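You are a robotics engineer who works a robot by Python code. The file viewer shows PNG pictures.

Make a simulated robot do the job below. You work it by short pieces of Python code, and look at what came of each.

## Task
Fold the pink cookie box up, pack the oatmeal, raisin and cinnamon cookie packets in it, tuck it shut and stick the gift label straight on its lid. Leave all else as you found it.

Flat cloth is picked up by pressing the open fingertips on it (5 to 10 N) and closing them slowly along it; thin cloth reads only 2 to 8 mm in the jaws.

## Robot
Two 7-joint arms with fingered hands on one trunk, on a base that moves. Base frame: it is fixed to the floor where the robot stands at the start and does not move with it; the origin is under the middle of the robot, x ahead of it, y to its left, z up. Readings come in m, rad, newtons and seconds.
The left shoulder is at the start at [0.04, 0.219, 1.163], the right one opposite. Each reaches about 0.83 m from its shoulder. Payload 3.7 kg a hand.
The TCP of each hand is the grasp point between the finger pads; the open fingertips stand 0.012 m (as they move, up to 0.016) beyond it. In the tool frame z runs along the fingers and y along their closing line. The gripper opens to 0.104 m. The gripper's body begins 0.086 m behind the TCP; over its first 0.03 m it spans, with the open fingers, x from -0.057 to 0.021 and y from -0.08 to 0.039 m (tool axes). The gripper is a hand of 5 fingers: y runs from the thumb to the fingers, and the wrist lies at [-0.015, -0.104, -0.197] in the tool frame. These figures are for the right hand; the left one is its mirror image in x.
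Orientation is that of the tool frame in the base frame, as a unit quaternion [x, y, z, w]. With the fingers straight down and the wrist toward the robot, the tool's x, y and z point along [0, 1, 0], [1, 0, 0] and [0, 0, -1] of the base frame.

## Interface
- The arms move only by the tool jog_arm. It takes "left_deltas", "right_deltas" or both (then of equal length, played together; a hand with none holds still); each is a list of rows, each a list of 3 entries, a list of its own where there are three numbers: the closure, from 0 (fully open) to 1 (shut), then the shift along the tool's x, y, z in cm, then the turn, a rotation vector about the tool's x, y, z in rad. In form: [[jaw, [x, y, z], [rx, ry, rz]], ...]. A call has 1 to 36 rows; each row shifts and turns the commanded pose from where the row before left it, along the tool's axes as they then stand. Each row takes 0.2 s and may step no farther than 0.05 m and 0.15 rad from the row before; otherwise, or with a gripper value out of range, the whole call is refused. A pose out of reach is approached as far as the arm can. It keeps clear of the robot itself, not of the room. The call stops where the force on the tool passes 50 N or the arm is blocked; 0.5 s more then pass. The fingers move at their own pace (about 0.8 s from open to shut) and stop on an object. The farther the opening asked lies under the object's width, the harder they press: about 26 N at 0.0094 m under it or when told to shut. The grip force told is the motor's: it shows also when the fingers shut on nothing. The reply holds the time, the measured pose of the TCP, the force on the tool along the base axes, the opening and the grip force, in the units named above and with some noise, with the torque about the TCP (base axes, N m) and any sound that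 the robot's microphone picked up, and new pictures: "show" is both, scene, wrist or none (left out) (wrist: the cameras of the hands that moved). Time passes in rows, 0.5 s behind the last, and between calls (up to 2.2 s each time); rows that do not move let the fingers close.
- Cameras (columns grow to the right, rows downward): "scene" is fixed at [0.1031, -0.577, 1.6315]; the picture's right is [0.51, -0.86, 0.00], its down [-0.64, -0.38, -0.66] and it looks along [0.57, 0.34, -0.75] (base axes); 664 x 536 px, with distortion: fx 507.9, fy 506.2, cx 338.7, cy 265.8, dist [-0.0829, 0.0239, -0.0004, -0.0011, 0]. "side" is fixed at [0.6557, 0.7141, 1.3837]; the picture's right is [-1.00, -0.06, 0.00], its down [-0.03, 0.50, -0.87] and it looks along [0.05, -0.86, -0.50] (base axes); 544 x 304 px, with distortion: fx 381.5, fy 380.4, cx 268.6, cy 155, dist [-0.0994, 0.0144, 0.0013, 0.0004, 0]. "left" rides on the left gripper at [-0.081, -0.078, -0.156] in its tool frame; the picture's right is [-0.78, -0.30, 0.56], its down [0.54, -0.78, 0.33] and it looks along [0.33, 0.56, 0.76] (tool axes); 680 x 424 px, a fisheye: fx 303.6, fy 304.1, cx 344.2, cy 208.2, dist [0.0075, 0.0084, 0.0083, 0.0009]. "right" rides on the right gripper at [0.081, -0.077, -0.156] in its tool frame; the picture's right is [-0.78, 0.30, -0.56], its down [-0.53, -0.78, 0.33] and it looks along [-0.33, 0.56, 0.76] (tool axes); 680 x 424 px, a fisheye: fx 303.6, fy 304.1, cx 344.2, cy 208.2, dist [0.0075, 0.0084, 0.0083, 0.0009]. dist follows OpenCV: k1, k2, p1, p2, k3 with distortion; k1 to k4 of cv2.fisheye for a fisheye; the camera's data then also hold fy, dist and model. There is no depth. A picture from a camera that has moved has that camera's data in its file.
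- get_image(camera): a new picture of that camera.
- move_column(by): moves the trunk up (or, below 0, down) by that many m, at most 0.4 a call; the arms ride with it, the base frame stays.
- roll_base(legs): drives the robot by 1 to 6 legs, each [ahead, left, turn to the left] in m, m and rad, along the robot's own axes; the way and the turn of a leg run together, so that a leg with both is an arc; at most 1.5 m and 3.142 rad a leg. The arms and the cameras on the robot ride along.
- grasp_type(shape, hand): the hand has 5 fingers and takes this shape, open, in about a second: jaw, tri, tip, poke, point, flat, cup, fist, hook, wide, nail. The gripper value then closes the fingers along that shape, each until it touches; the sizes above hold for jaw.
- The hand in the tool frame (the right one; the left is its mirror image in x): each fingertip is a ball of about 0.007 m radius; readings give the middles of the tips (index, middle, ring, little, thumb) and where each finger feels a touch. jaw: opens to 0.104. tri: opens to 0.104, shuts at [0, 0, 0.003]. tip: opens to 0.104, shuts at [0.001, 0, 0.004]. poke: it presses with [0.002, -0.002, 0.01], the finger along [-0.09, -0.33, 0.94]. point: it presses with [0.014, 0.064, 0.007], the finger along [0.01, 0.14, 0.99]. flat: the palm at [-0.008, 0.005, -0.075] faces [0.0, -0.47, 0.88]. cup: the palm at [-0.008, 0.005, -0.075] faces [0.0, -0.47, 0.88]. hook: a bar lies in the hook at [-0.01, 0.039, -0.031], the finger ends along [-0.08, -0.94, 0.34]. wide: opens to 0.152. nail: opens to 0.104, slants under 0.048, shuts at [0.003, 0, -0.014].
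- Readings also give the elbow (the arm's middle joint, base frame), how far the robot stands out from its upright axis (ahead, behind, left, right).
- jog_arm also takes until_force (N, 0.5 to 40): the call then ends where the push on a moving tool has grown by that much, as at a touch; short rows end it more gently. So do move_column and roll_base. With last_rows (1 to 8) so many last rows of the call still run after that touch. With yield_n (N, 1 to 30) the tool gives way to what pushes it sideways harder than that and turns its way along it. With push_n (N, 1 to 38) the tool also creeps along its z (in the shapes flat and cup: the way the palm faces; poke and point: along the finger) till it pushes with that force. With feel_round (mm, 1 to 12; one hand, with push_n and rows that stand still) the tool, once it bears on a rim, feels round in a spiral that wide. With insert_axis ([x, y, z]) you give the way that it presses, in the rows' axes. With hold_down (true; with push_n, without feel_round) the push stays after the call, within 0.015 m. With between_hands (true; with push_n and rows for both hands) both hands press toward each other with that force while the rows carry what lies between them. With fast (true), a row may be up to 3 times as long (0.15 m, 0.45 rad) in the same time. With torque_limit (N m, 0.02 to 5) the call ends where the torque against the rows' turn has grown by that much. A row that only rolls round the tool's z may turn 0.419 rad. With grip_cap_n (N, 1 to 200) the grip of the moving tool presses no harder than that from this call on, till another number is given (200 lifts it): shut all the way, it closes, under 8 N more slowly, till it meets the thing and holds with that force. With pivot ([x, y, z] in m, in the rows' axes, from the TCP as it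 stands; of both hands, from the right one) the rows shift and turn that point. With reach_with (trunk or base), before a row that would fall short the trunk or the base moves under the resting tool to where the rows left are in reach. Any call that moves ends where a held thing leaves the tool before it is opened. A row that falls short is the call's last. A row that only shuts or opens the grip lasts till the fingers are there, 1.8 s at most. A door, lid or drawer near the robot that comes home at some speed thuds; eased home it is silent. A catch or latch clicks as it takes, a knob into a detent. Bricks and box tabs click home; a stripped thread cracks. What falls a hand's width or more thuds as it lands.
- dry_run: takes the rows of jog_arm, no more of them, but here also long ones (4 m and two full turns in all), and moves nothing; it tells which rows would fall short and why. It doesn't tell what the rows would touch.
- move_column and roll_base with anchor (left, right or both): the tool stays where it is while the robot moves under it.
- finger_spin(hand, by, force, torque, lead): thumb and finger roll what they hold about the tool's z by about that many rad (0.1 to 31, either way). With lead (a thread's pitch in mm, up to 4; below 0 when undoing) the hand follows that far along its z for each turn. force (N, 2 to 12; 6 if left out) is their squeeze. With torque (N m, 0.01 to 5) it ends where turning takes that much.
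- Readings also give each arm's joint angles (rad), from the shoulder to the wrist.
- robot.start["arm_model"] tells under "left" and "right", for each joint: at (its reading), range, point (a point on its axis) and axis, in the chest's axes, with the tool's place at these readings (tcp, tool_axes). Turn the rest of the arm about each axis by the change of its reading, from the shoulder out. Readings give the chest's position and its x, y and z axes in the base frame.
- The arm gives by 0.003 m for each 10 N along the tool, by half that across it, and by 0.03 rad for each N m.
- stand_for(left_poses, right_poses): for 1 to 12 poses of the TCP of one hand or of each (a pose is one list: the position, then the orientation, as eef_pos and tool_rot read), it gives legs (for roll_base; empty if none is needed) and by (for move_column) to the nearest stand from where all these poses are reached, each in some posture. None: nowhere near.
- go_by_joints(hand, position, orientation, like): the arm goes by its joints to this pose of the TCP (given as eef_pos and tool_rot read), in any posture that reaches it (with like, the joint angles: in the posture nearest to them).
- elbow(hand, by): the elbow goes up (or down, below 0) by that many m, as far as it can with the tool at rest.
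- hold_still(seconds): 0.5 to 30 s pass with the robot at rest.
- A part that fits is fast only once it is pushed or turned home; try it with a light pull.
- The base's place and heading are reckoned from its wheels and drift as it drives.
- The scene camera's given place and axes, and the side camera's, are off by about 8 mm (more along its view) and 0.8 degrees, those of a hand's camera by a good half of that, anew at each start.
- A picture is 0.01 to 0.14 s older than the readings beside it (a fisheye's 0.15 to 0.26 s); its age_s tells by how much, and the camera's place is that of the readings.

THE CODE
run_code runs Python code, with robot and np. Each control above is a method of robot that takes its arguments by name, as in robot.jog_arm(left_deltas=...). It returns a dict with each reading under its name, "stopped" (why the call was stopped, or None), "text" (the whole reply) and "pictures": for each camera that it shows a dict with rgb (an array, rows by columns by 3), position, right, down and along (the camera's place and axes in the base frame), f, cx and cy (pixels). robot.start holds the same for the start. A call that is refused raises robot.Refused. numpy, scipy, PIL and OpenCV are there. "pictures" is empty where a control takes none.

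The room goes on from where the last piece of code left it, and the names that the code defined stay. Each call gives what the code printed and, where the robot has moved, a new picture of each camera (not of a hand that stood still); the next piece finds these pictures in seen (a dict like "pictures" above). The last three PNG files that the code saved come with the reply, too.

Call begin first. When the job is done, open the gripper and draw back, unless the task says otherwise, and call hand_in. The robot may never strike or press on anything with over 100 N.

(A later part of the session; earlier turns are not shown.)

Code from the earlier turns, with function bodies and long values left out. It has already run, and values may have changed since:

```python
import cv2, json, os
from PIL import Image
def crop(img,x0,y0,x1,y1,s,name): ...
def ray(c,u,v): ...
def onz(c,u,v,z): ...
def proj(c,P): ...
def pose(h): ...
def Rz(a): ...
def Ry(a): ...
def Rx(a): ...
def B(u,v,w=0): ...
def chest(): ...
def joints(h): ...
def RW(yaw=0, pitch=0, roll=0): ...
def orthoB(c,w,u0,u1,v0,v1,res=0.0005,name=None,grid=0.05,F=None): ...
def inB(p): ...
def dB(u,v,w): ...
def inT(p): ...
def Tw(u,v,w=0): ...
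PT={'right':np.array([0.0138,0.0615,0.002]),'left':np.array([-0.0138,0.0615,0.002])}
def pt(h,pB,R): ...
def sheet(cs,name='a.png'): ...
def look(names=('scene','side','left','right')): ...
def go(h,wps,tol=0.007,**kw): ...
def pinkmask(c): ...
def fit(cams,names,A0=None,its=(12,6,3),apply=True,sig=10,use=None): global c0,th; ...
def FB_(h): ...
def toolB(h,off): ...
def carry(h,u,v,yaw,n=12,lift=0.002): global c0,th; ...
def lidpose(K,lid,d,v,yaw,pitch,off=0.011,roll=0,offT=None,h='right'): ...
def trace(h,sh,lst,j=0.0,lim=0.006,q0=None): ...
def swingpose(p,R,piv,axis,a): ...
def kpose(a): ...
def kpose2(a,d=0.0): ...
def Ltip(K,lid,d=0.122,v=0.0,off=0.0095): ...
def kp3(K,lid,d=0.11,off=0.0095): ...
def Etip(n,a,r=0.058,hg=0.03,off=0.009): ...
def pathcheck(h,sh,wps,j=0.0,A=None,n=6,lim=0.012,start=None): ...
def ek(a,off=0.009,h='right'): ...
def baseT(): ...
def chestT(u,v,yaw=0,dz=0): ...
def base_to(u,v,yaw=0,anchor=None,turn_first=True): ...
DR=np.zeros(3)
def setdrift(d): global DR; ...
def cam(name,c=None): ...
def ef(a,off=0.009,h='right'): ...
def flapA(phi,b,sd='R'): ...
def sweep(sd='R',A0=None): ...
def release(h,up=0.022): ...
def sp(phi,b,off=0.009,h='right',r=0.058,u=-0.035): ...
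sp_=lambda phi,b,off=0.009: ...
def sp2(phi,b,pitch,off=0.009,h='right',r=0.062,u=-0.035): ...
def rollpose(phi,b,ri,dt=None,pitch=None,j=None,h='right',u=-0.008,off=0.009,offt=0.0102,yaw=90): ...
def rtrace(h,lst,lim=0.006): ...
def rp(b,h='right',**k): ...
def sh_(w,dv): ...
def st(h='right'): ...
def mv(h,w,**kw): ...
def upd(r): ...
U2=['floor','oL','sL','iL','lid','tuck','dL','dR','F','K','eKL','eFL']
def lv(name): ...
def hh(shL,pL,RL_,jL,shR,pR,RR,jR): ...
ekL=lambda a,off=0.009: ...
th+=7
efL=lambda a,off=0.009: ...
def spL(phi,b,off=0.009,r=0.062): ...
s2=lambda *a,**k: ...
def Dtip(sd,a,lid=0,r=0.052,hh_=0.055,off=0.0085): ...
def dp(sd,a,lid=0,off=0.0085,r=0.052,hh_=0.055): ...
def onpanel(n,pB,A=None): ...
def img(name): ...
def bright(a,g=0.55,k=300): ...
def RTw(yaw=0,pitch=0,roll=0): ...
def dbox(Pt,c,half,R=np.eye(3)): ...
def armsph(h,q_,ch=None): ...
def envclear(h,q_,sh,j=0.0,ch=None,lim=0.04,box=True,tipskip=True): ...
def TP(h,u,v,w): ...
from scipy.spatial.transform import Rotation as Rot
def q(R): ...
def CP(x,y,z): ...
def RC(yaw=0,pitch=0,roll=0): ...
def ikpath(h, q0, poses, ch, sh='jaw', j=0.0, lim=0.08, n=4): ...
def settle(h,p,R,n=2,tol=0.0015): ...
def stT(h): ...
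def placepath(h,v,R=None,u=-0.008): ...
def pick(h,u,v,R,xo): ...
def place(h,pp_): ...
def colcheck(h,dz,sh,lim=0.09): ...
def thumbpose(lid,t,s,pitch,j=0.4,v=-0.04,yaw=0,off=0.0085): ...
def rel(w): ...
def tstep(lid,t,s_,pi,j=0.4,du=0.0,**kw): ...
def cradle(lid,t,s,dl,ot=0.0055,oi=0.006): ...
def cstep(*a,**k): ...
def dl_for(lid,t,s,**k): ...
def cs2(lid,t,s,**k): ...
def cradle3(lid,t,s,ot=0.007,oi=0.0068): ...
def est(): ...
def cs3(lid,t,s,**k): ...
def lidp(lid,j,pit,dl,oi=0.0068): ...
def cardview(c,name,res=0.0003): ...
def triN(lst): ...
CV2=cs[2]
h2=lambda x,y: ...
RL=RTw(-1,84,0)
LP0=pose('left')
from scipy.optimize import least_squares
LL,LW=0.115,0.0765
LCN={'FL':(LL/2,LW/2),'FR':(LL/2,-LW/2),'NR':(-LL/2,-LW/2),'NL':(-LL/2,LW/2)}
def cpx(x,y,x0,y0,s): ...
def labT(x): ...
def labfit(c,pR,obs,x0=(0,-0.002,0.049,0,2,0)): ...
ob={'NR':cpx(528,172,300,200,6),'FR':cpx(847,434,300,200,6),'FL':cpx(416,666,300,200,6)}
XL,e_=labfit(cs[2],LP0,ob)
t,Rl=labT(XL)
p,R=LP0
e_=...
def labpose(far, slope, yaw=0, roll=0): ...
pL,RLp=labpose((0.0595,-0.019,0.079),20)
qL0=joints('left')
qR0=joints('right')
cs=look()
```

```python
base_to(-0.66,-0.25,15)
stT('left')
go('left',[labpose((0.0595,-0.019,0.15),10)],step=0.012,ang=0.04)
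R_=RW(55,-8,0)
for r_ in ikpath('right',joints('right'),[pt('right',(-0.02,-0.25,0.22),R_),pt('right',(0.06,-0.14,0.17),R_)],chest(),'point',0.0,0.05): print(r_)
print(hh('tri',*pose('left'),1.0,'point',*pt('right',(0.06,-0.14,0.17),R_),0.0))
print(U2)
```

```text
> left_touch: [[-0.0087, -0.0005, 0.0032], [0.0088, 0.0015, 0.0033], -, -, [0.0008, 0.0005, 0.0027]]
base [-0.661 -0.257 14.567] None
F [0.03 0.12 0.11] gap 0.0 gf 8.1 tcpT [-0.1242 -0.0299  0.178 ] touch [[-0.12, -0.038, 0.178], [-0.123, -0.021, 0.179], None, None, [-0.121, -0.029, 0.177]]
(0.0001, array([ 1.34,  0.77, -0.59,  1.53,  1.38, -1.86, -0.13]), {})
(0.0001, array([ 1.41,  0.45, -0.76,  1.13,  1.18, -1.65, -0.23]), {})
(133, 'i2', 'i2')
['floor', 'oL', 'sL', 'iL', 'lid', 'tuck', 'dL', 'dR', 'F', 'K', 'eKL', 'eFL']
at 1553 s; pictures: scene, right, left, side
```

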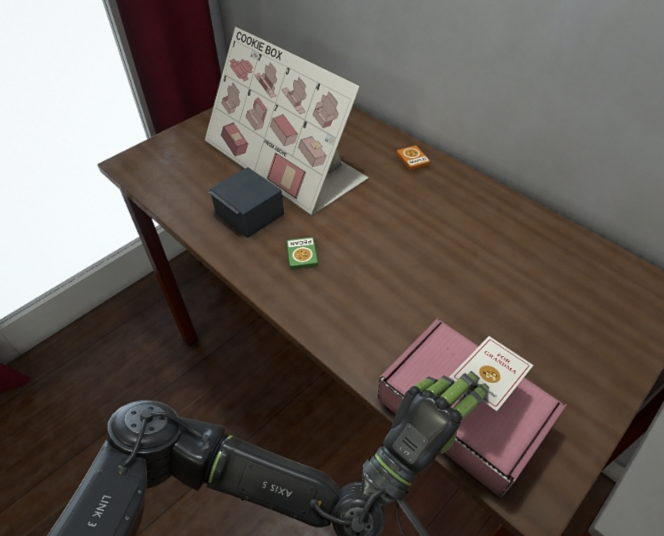

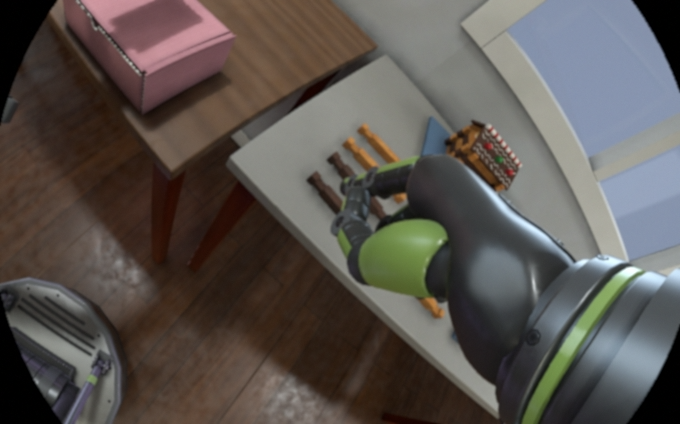

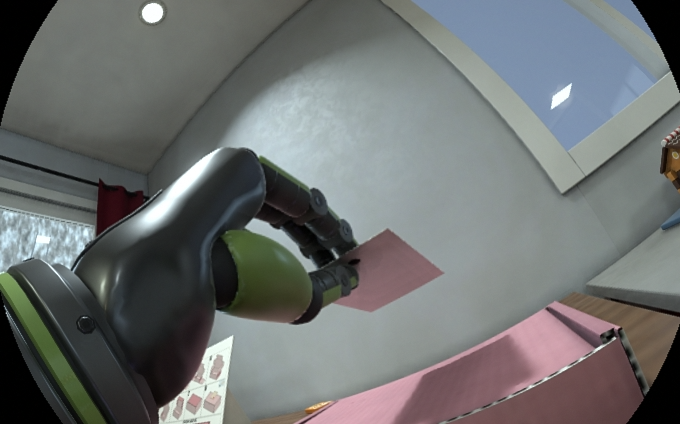

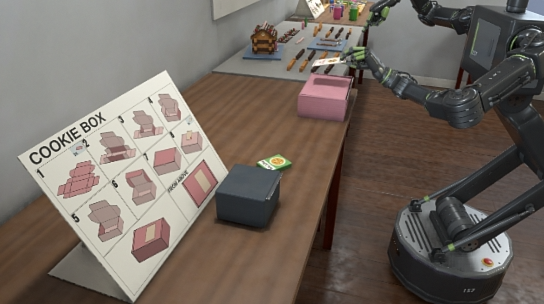

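```python
RR_=RW(55,-8,0)
go('right',[pt('right',(-0.02,-0.25,0.22),RR_),pt('right',(0.06,-0.13,0.17),RR_)],step=0.025)
cs=look()
fit(cs[3:],['u','v','yaw'],apply=False,use=U2,its=(20,12,6,3))
Image.fromarray(cv2.resize(cs[3]['rgb'],None,fx=2,fy=2,interpolation=cv2.INTER_CUBIC)).save('b.png')
sheet(cs)
```

```text
fit u=12.9(0.6) v=-6.6(0.6) yaw=-1.9(0.4) n 154 med 0.57
at 1557 s; pictures: scene, right, side, b.png, a.png
```

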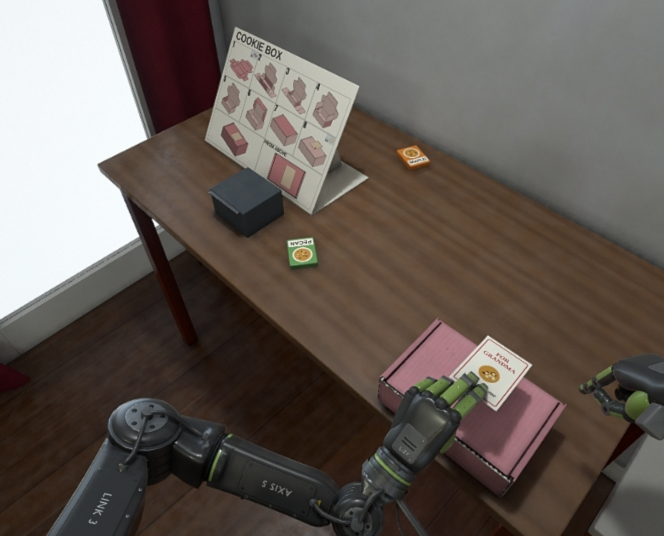

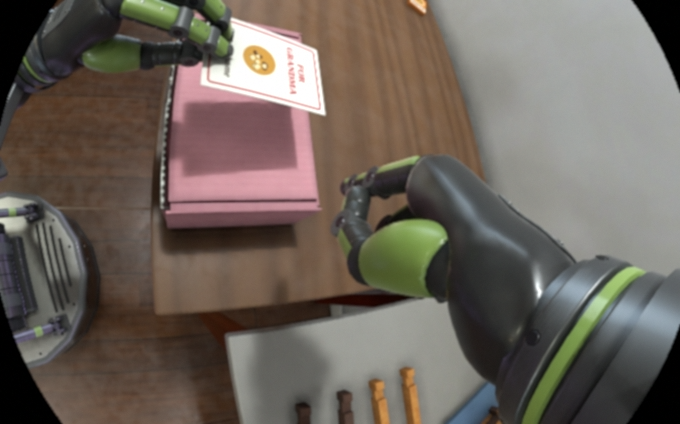

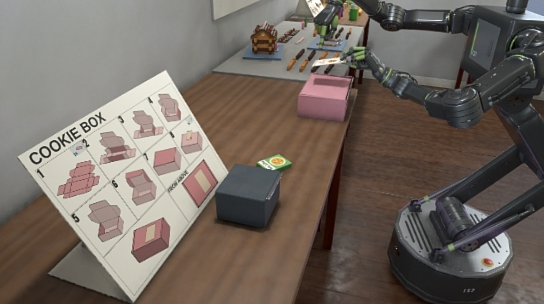

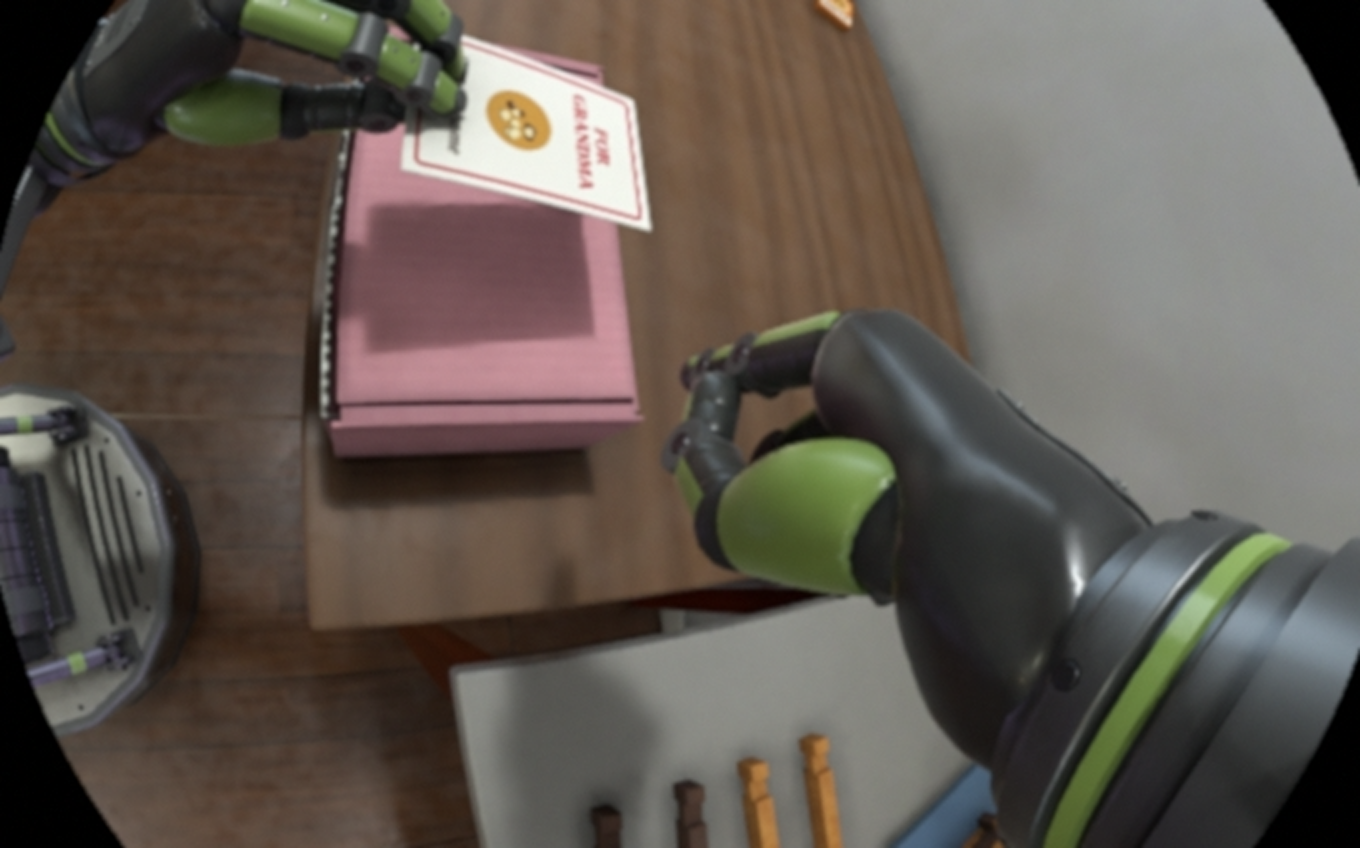

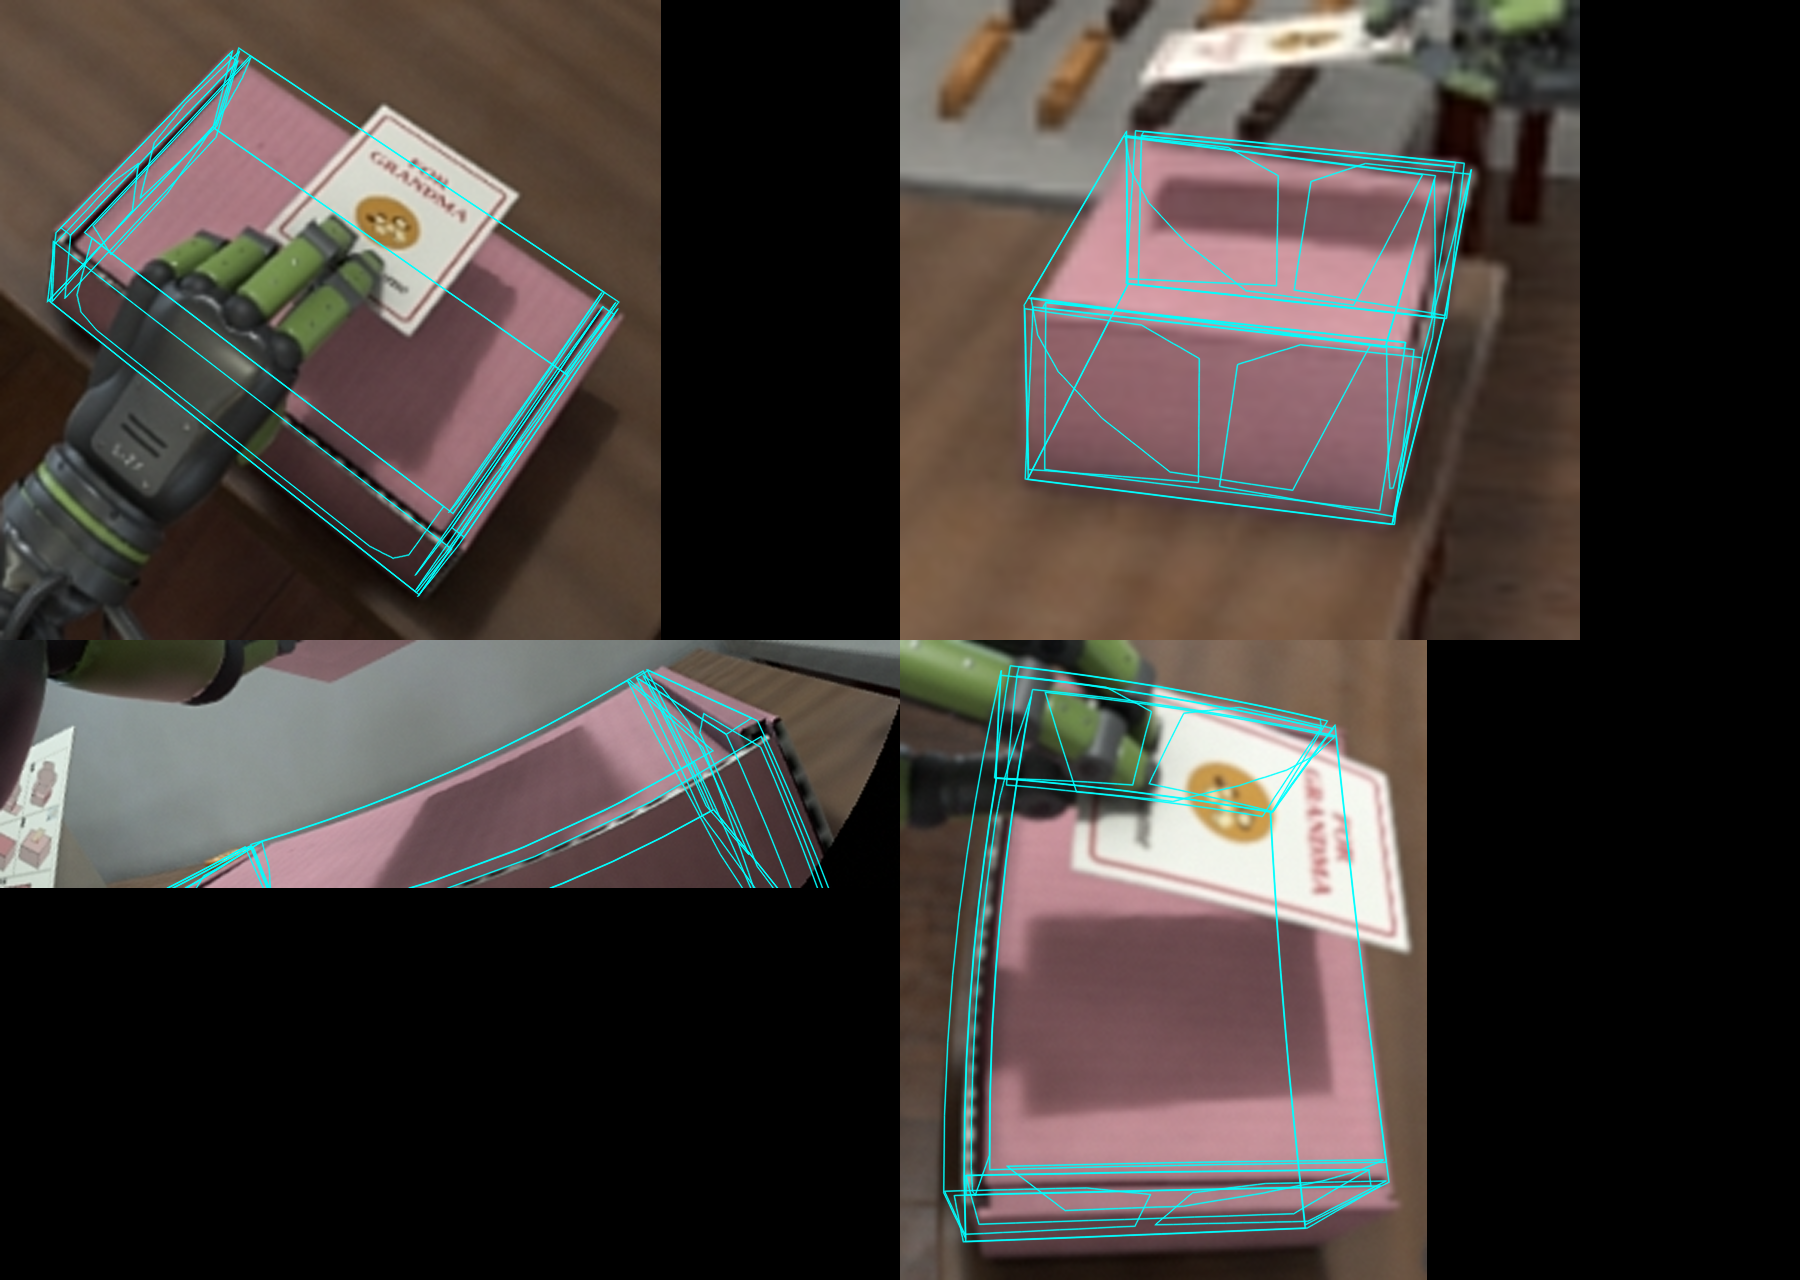

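```python
setdrift(DR+dB(0.0129,-0.0075,0))
YD=-1.5
c3=cam('right'); fit([c3],['u','v','yaw'],apply=False,use=U2,its=(12,6,3))
go('left',[labpose((0.0595,-0.019,0.125),19,YD),labpose((0.0595,-0.019,0.094),19,YD)],step=0.008,ang=0.03)
print(settle('left',*labpose((0.0595,-0.019,0.094),19,YD),tol=0.001))
stT('left')
cs=look()
crop(cs[0]['rgb'],370,305,580,505,5,'a.png')
crop(cs[3]['rgb'],140,20,350,240,5,'b.png')
crop(cs[2]['rgb'],300,200,480,350,6,'c.png')
```

```text
fit u=0.1(0.6) v=0.6(0.6) yaw=-1.9(0.5) n 149 med 0.6
[ 0.0021 -0.0002 -0.0015]
F [-0.05  0.03  0.1 ] gap 0.0 gf 7.5 tcpT [-0.1086 -0.1084  0.1268] touch [[-0.106, -0.117, 0.127], [-0.105, -0.099, 0.126], None, None, [-0.106, -0.109, 0.126]]
at 1562 s; pictures: scene, left, side, a.png, b.png, c.png
```

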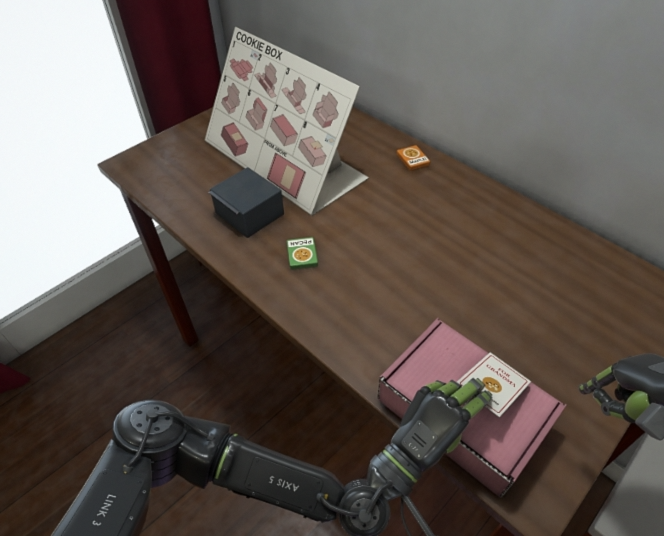

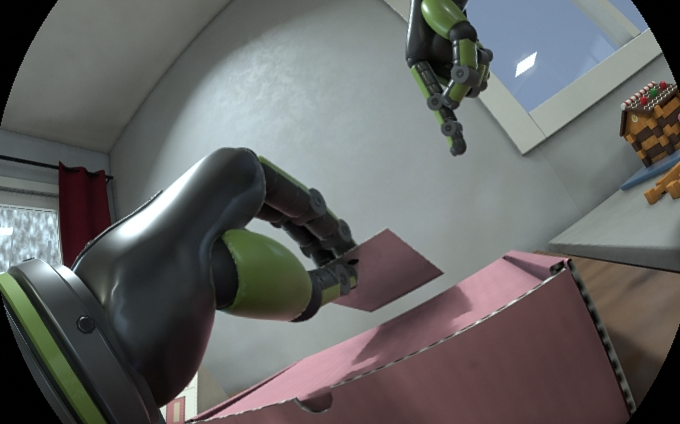

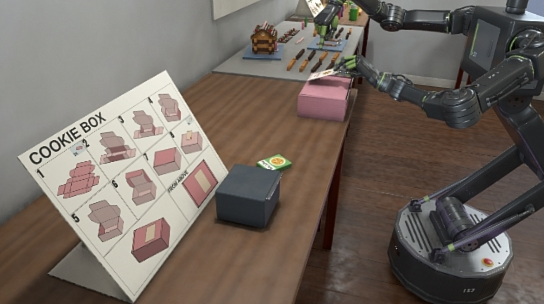

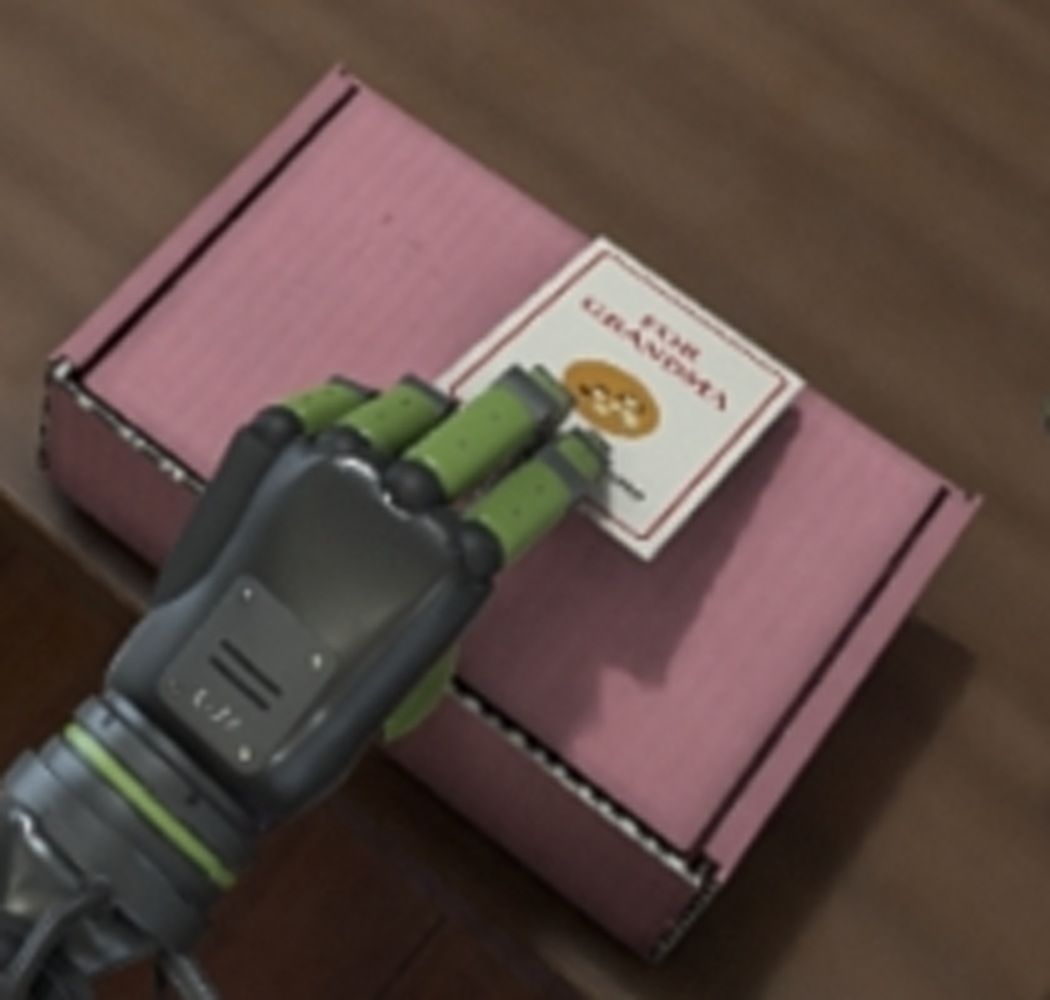

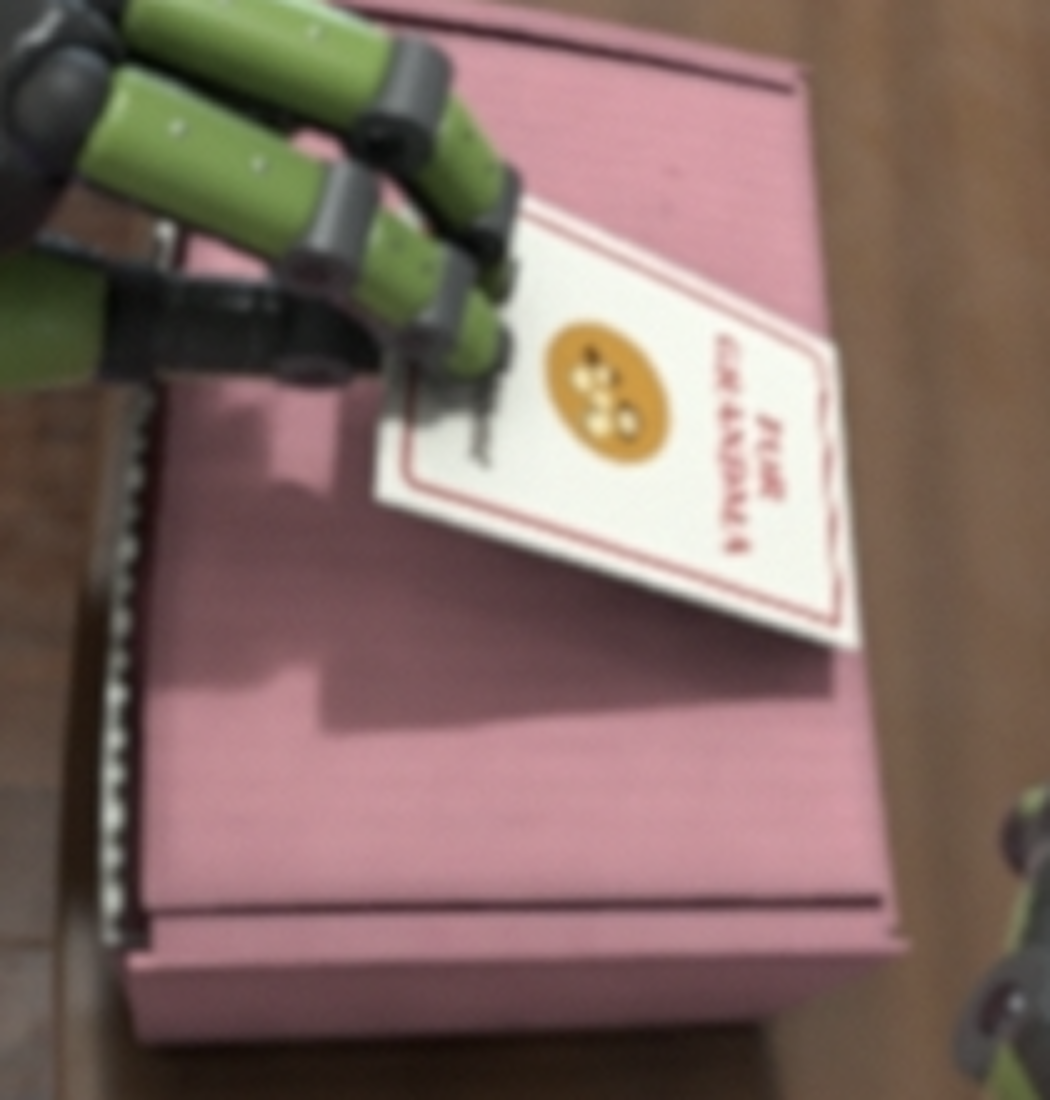

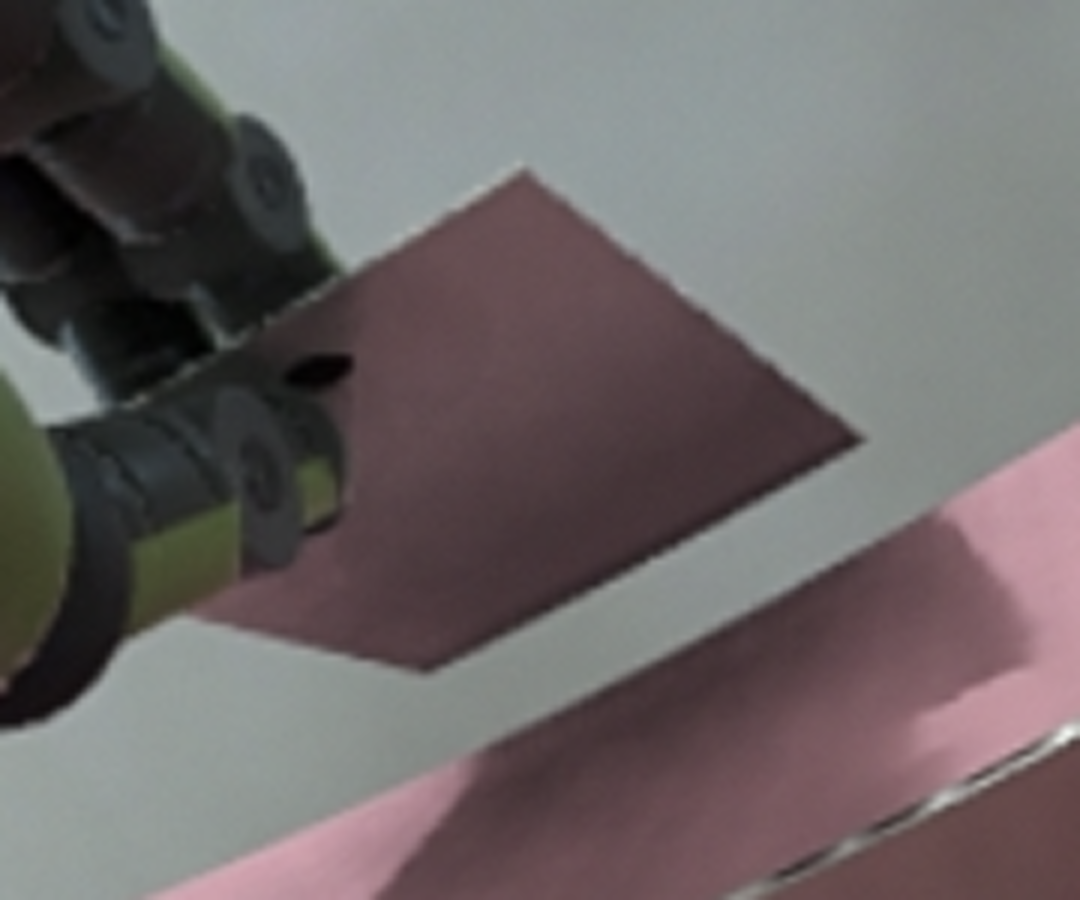

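```python
sp=lambda x,y:cpx(x,y,370,305,5); rp=lambda x,y:cpx(x,y,140,20,5)
GF={'LR':((357,88),0.079),'LF':((84,378),0.075),'RR':((947,489),0.079),'RF':((700,848),0.075)}
GP={k:onz(cs[0],*sp(*a_),B(0,0,w_)[2]) for k,(a_,w_) in GF.items()}
for k in GP: print(k,inB(GP[k]).round(4))
g_={k:inB(v_) for k,v_ in GP.items()}
ang_=lambda d:np.degrees(np.arctan2(d[1],d[0]))
print('yaws',ang_(g_['LR']-g_['LF']),ang_(g_['RR']-g_['RF']),ang_(g_['LR']-g_['RR'])-90,ang_(g_['LF']-g_['RF'])-90)
def camadj(c,x):
    d=dict(c); Q=Rot.from_rotvec(np.radians(x[3:6])).as_matrix(); ctr=B(0,0,0.08)
    d['position']=ctr+Q@(c['position']-ctr)+np.array(x[:3])/1000
    for k in('right','down','along'): d[k]=Q@np.array(c[k])
    return d
def labW(x,k): return B(*(np.array(x[:3])/1000))+Rz(th+x[3])@Ry(x[4])@Rx(x[5])@(np.array([*LCN[k],0])-[LL/2,0,0])
def joint(cS,cR_,oS,oR,gR,x0=(59,-19,94,0,19,0)):
    def f(x):
        c=camadj(cR_,x[6:]); res=[]
        for k,uv in oS.items(): res+=list((proj(cS,labW(x,k))[0]-uv)/0.3)
        for k,uv in oR.items(): res+=list((proj(c,labW(x,k))[0]-uv)/0.4)
        for k,uv in gR.items(): res+=list((proj(c,GP[k])[0]-uv)/0.5)
        return res+list(x[6:9]/4)+list(x[9:]/1.5)
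    s_=least_squares(f,list(x0)+[0]*6); sd=np.sqrt(np.diag(np.linalg.inv(s_.jac.T@s_.jac)))
    print('far mid u,v,w, yaw, slope, roll',s_.x[:6].round(2),'sd',sd[:6].round(2),'cam',s_.x[6:].round(1),'res',np.round(s_.fun,1)); return s_.x
XJ=joint(cs[0],cs[3],{'FL':sp(603,236),'FR':sp(806,384),'NR':sp(647,562)},{'FL':rp(836,345),'FR':rp(858,651),'NR':rp(374,498)},{'LR':rp(795,91),'RR':rp(882,901),'RF':rp(148,911)})
ob={'NR':cpx(526,168,300,200,6),'FR':cpx(865,438,300,200,6),'FL':cpx(425,674,300,200,6)}
XL2,e_=labfit(cs[2],pose('left'),ob); print(XL2.round(4),e_)
orthoB(cs[0],0.079,-0.11,0.11,-0.14,0.14,res=0.00025,name='a.png',grid=0.02)
```

```text
LR [0.0723 0.1089 0.079 ]
LF [-0.0742  0.109   0.075 ]
RR [ 0.0712 -0.1137  0.079 ]
RF [-0.0735 -0.1133  0.075 ]
yaws -0.05371966232431245 -0.16566367803177817 -0.3029543297863171 0.2011970459049195
far mid u,v,w, yaw, slope, roll [ 68.64 -24.8   90.21  -1.48  20.88   1.34] sd [0.6  0.31 0.95 0.2  0.33 0.48] cam [ 3.7 -4.6 -1.2  0.3 -0.3  0.4] res [-1.3 -1.2 -0.4 -0.6  1.   0.7  0.4  1.3  0.1  0.8 -0.7 -0.9 -0.6 -1.3 -0.2 -0.2  1.1  0.1  0.9 -1.1 -0.3  0.2 -0.2  0.3]
[ 0.0014 -0.0007  0.043   1.7201  1.8046 -0.3316] [-0.01  0.09  0.36  0.02 -0.31 -0.06 -0.08 -0.33]
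at 1562 s; pictures: a.png
```

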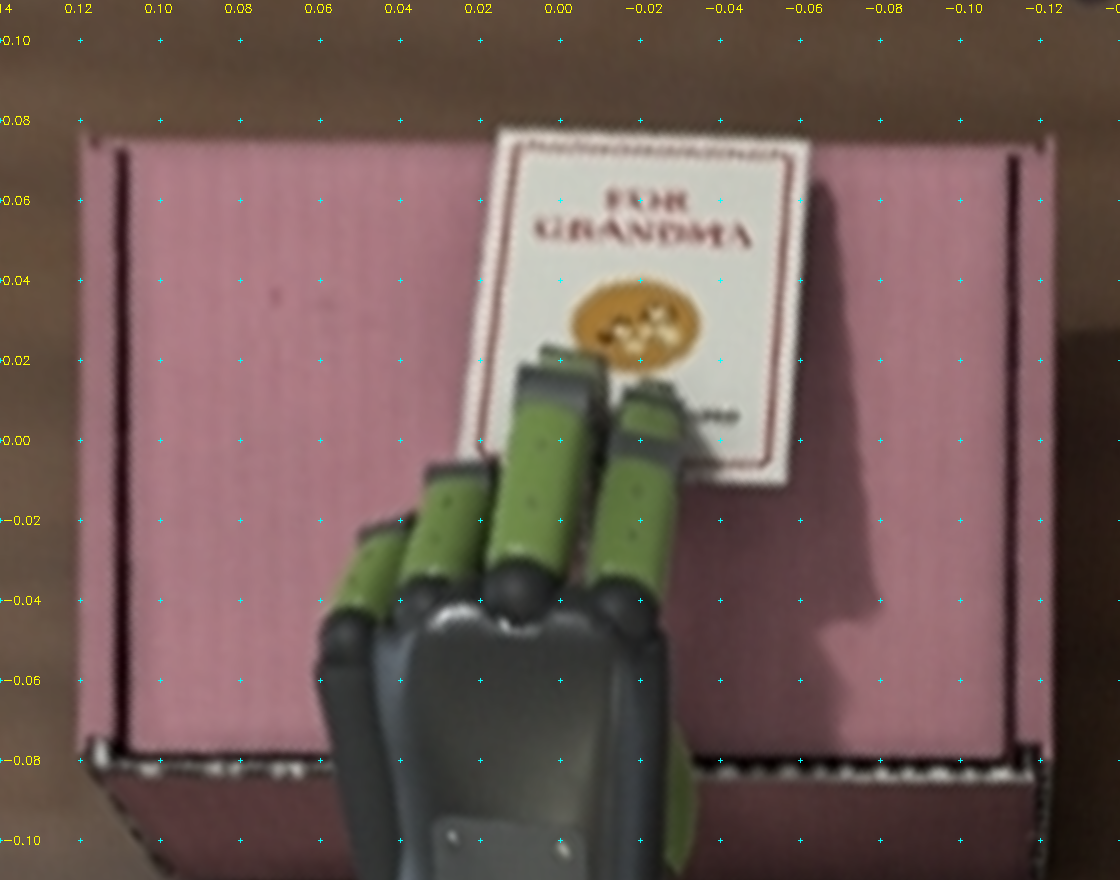

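```python
XL=XL2
def labrel(du,dv,dw,dyaw=0,dslope=0,droll=0):
    p,R=pose('left'); t,Rl=labT(XL); off=t+Rl@np.array([LL/2,0,0]); far=p+R@off
    Q=Rz(th)@Rz(dyaw)@Ry(dslope)@Rx(droll)@Rz(th).T; R1=Q@R
    return far+dB(du/1000,dv/1000,dw/1000)-R1@off,R1
tg=labrel(-14,3.3,-6,1.4,-0.5,-0.6)
go('left',[tg],step=0.004,ang=0.02); print(settle('left',*tg,tol=0.0008)); print(Rot.from_matrix(pose('left')[1]@tg[1].T).as_rotvec(degrees=True).round(2))
stT('left')
cs=look()
crop(cs[0]['rgb'],370,305,580,505,5,'a.png')
crop(cs[3]['rgb'],140,20,350,240,5,'b.png')
crop(cs[2]['rgb'],280,200,520,400,5,'c.png')
```

```text
[ 0.0001 -0.0015  0.0002]
[0.23 0.12 0.01]
F [-0.08 -0.03  0.32] gap 0.0005 gf 8.1 tcpT [-0.1227 -0.109   0.1198] touch [[-0.12, -0.117, 0.12], [-0.12, -0.1, 0.119], None, None, [-0.12, -0.109, 0.119]]
at 1566 s; pictures: scene, left, side, a.png, b.png, c.png
```

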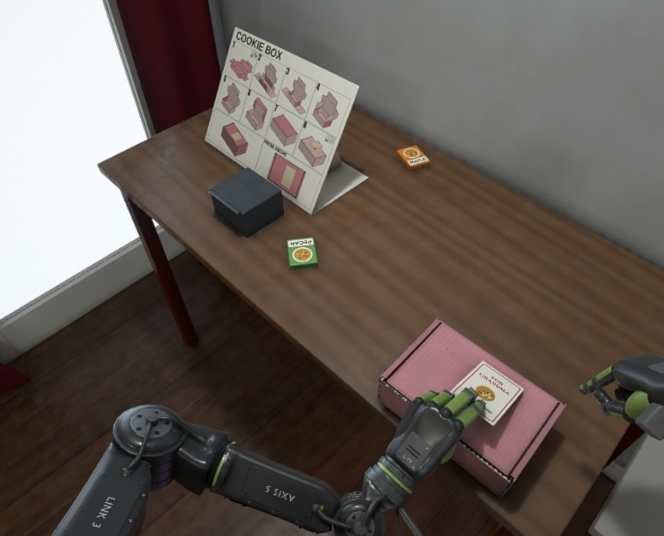

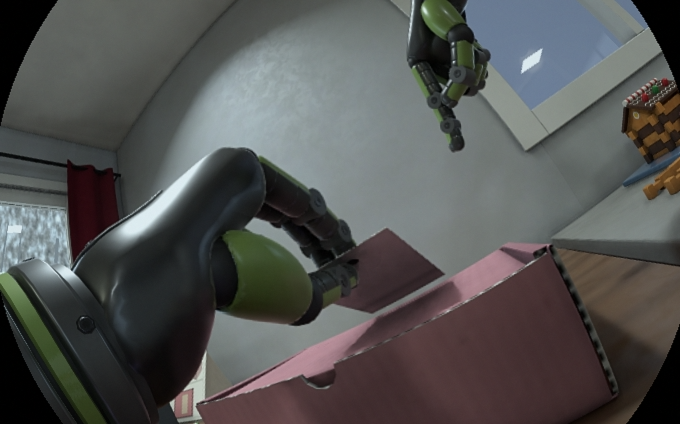

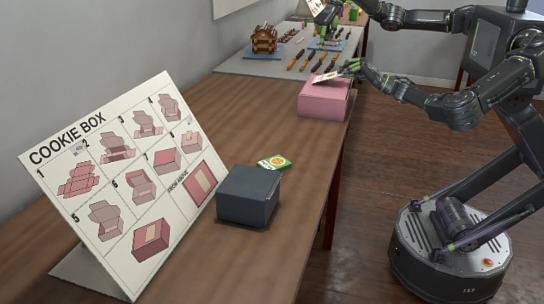

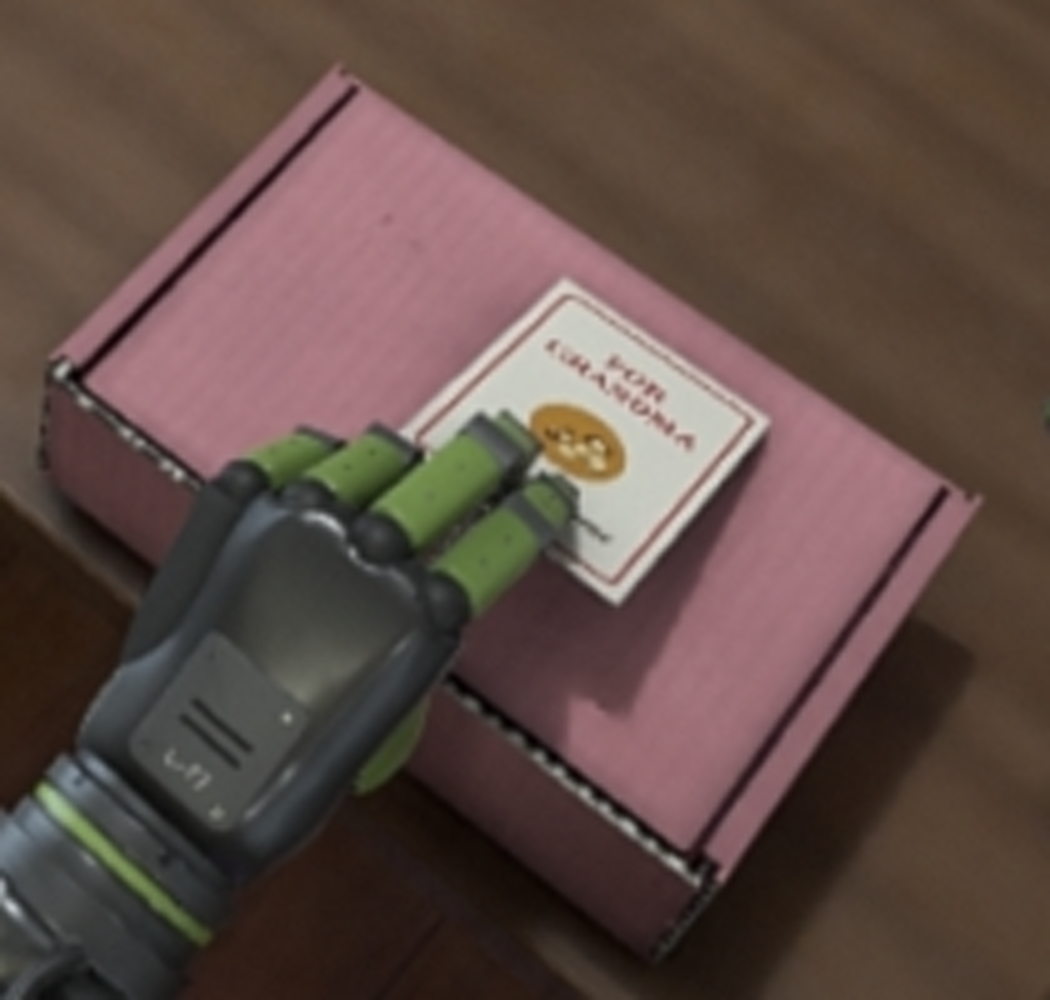

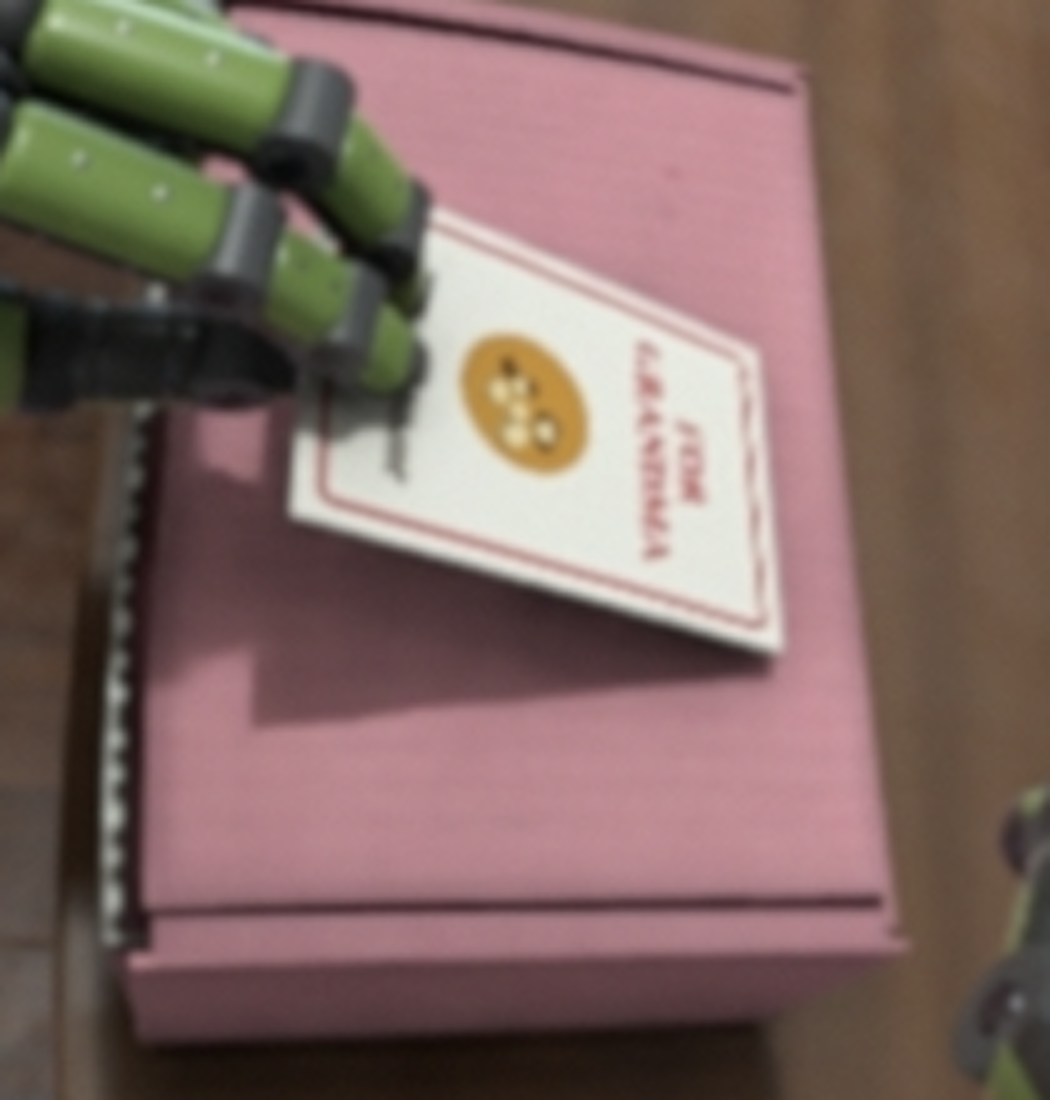

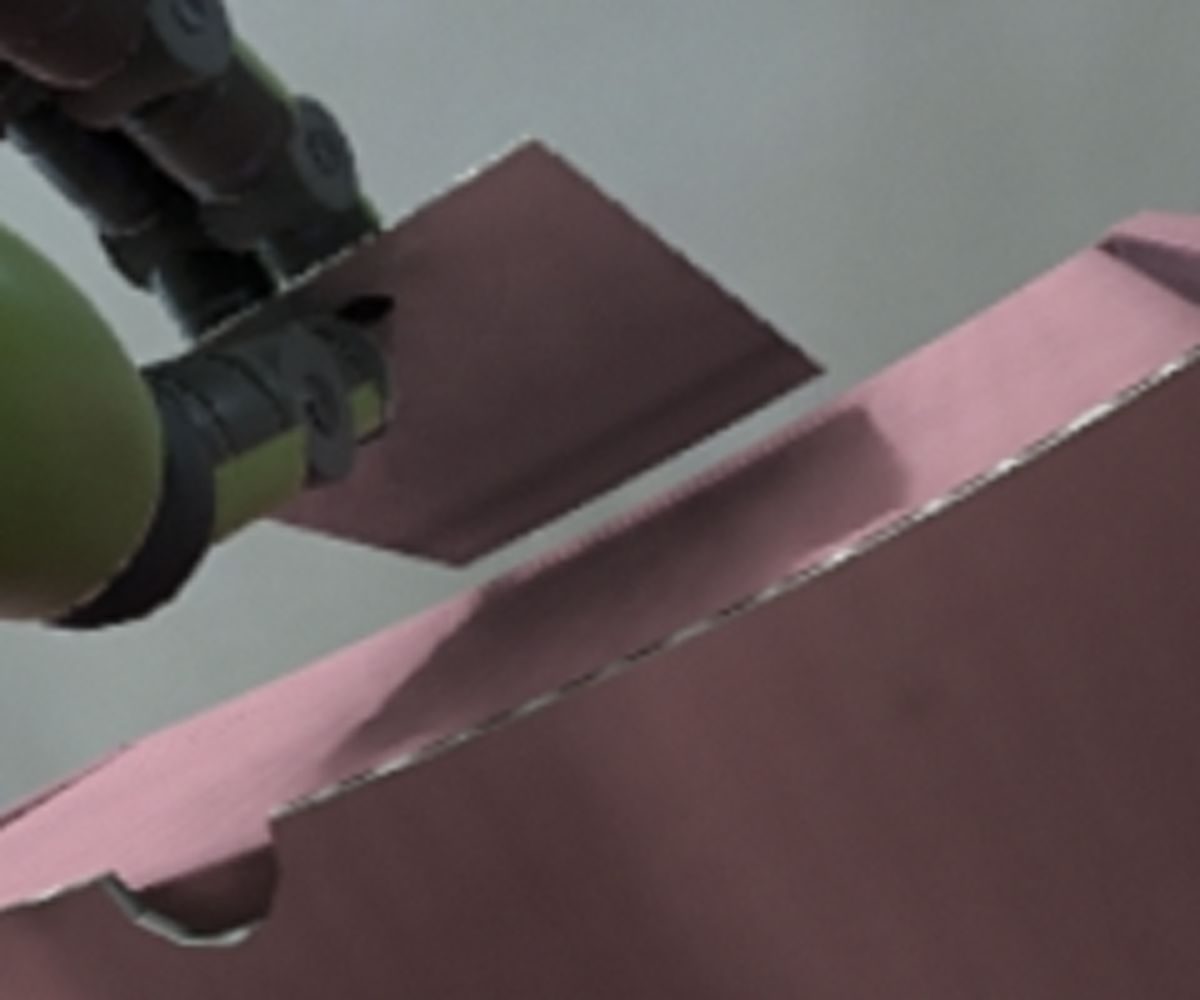

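```python
XJ=joint(cs[0],cs[3],{'FL':sp(565,276),'FR':sp(771,423),'NR':sp(617,606)},{'FL':rp(760,354),'FR':rp(782,655),'NR':rp(288,515)},{'LR':rp(795,91),'RR':rp(882,901),'RF':rp(148,911)})
orthoB(cs[0],0.079,-0.11,0.11,-0.14,0.14,res=0.00025,name='a.png',grid=0.02)
# card's top view, rectified from the wrist picture by its four outer box corners
src_=np.array([h2(849,312),h2(1012,232),h2(1055,333),h2(898,404)])
rays_=np.array([ray(CV2,*s_)[1] for s_ in src_]); 
def nrm(c,d): return np.array([d@np.array(c['right']),d@np.array(c['down'])])/(d@np.array(c['along']))
sn=np.array([nrm(CV2,d_) for d_ in rays_],np.float32)
dst=np.array([[0,0],[243.5,0],[243.5,157],[0,157]],np.float32)*4+60
Hm=cv2.getPerspectiveTransform(dst,sn); X_,Y_=np.meshgrid(np.arange(1100),np.arange(750)); ph=np.stack([X_,Y_,np.ones_like(X_)],-1).reshape(-1,3)@Hm.T; ph=ph/ph[:,2:]
Pw=CV2['position']+ph[:,:1]*np.array(CV2['right'])+ph[:,1:2]*np.array(CV2['down'])+np.array(CV2['along']); uv=proj(CV2,Pw).astype(np.float32)
Image.fromarray(cv2.remap(CV2['rgb'],uv[:,0].reshape(X_.shape),uv[:,1].reshape(X_.shape),cv2.INTER_CUBIC)).save('b.png')
```

```text
far mid u,v,w, yaw, slope, roll [ 54.71 -22.73  80.69  -0.46  21.69   0.9 ] sd [0.52 0.31 0.87 0.21 0.33 0.49] cam [ 3.7 -4.6 -0.7  0.7  0.1  0.6] res [-0.3 -0.2 -0.5 -0.7  0.4  0.3  0.1  0.2  0.1  1.  -0.3 -0.4 -0.2 -0.6 -0.2 -0.2  0.7 -0.1  0.9 -1.1 -0.2  0.4  0.1  0.4]
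at 1566 s; pictures: a.png, b.png
```

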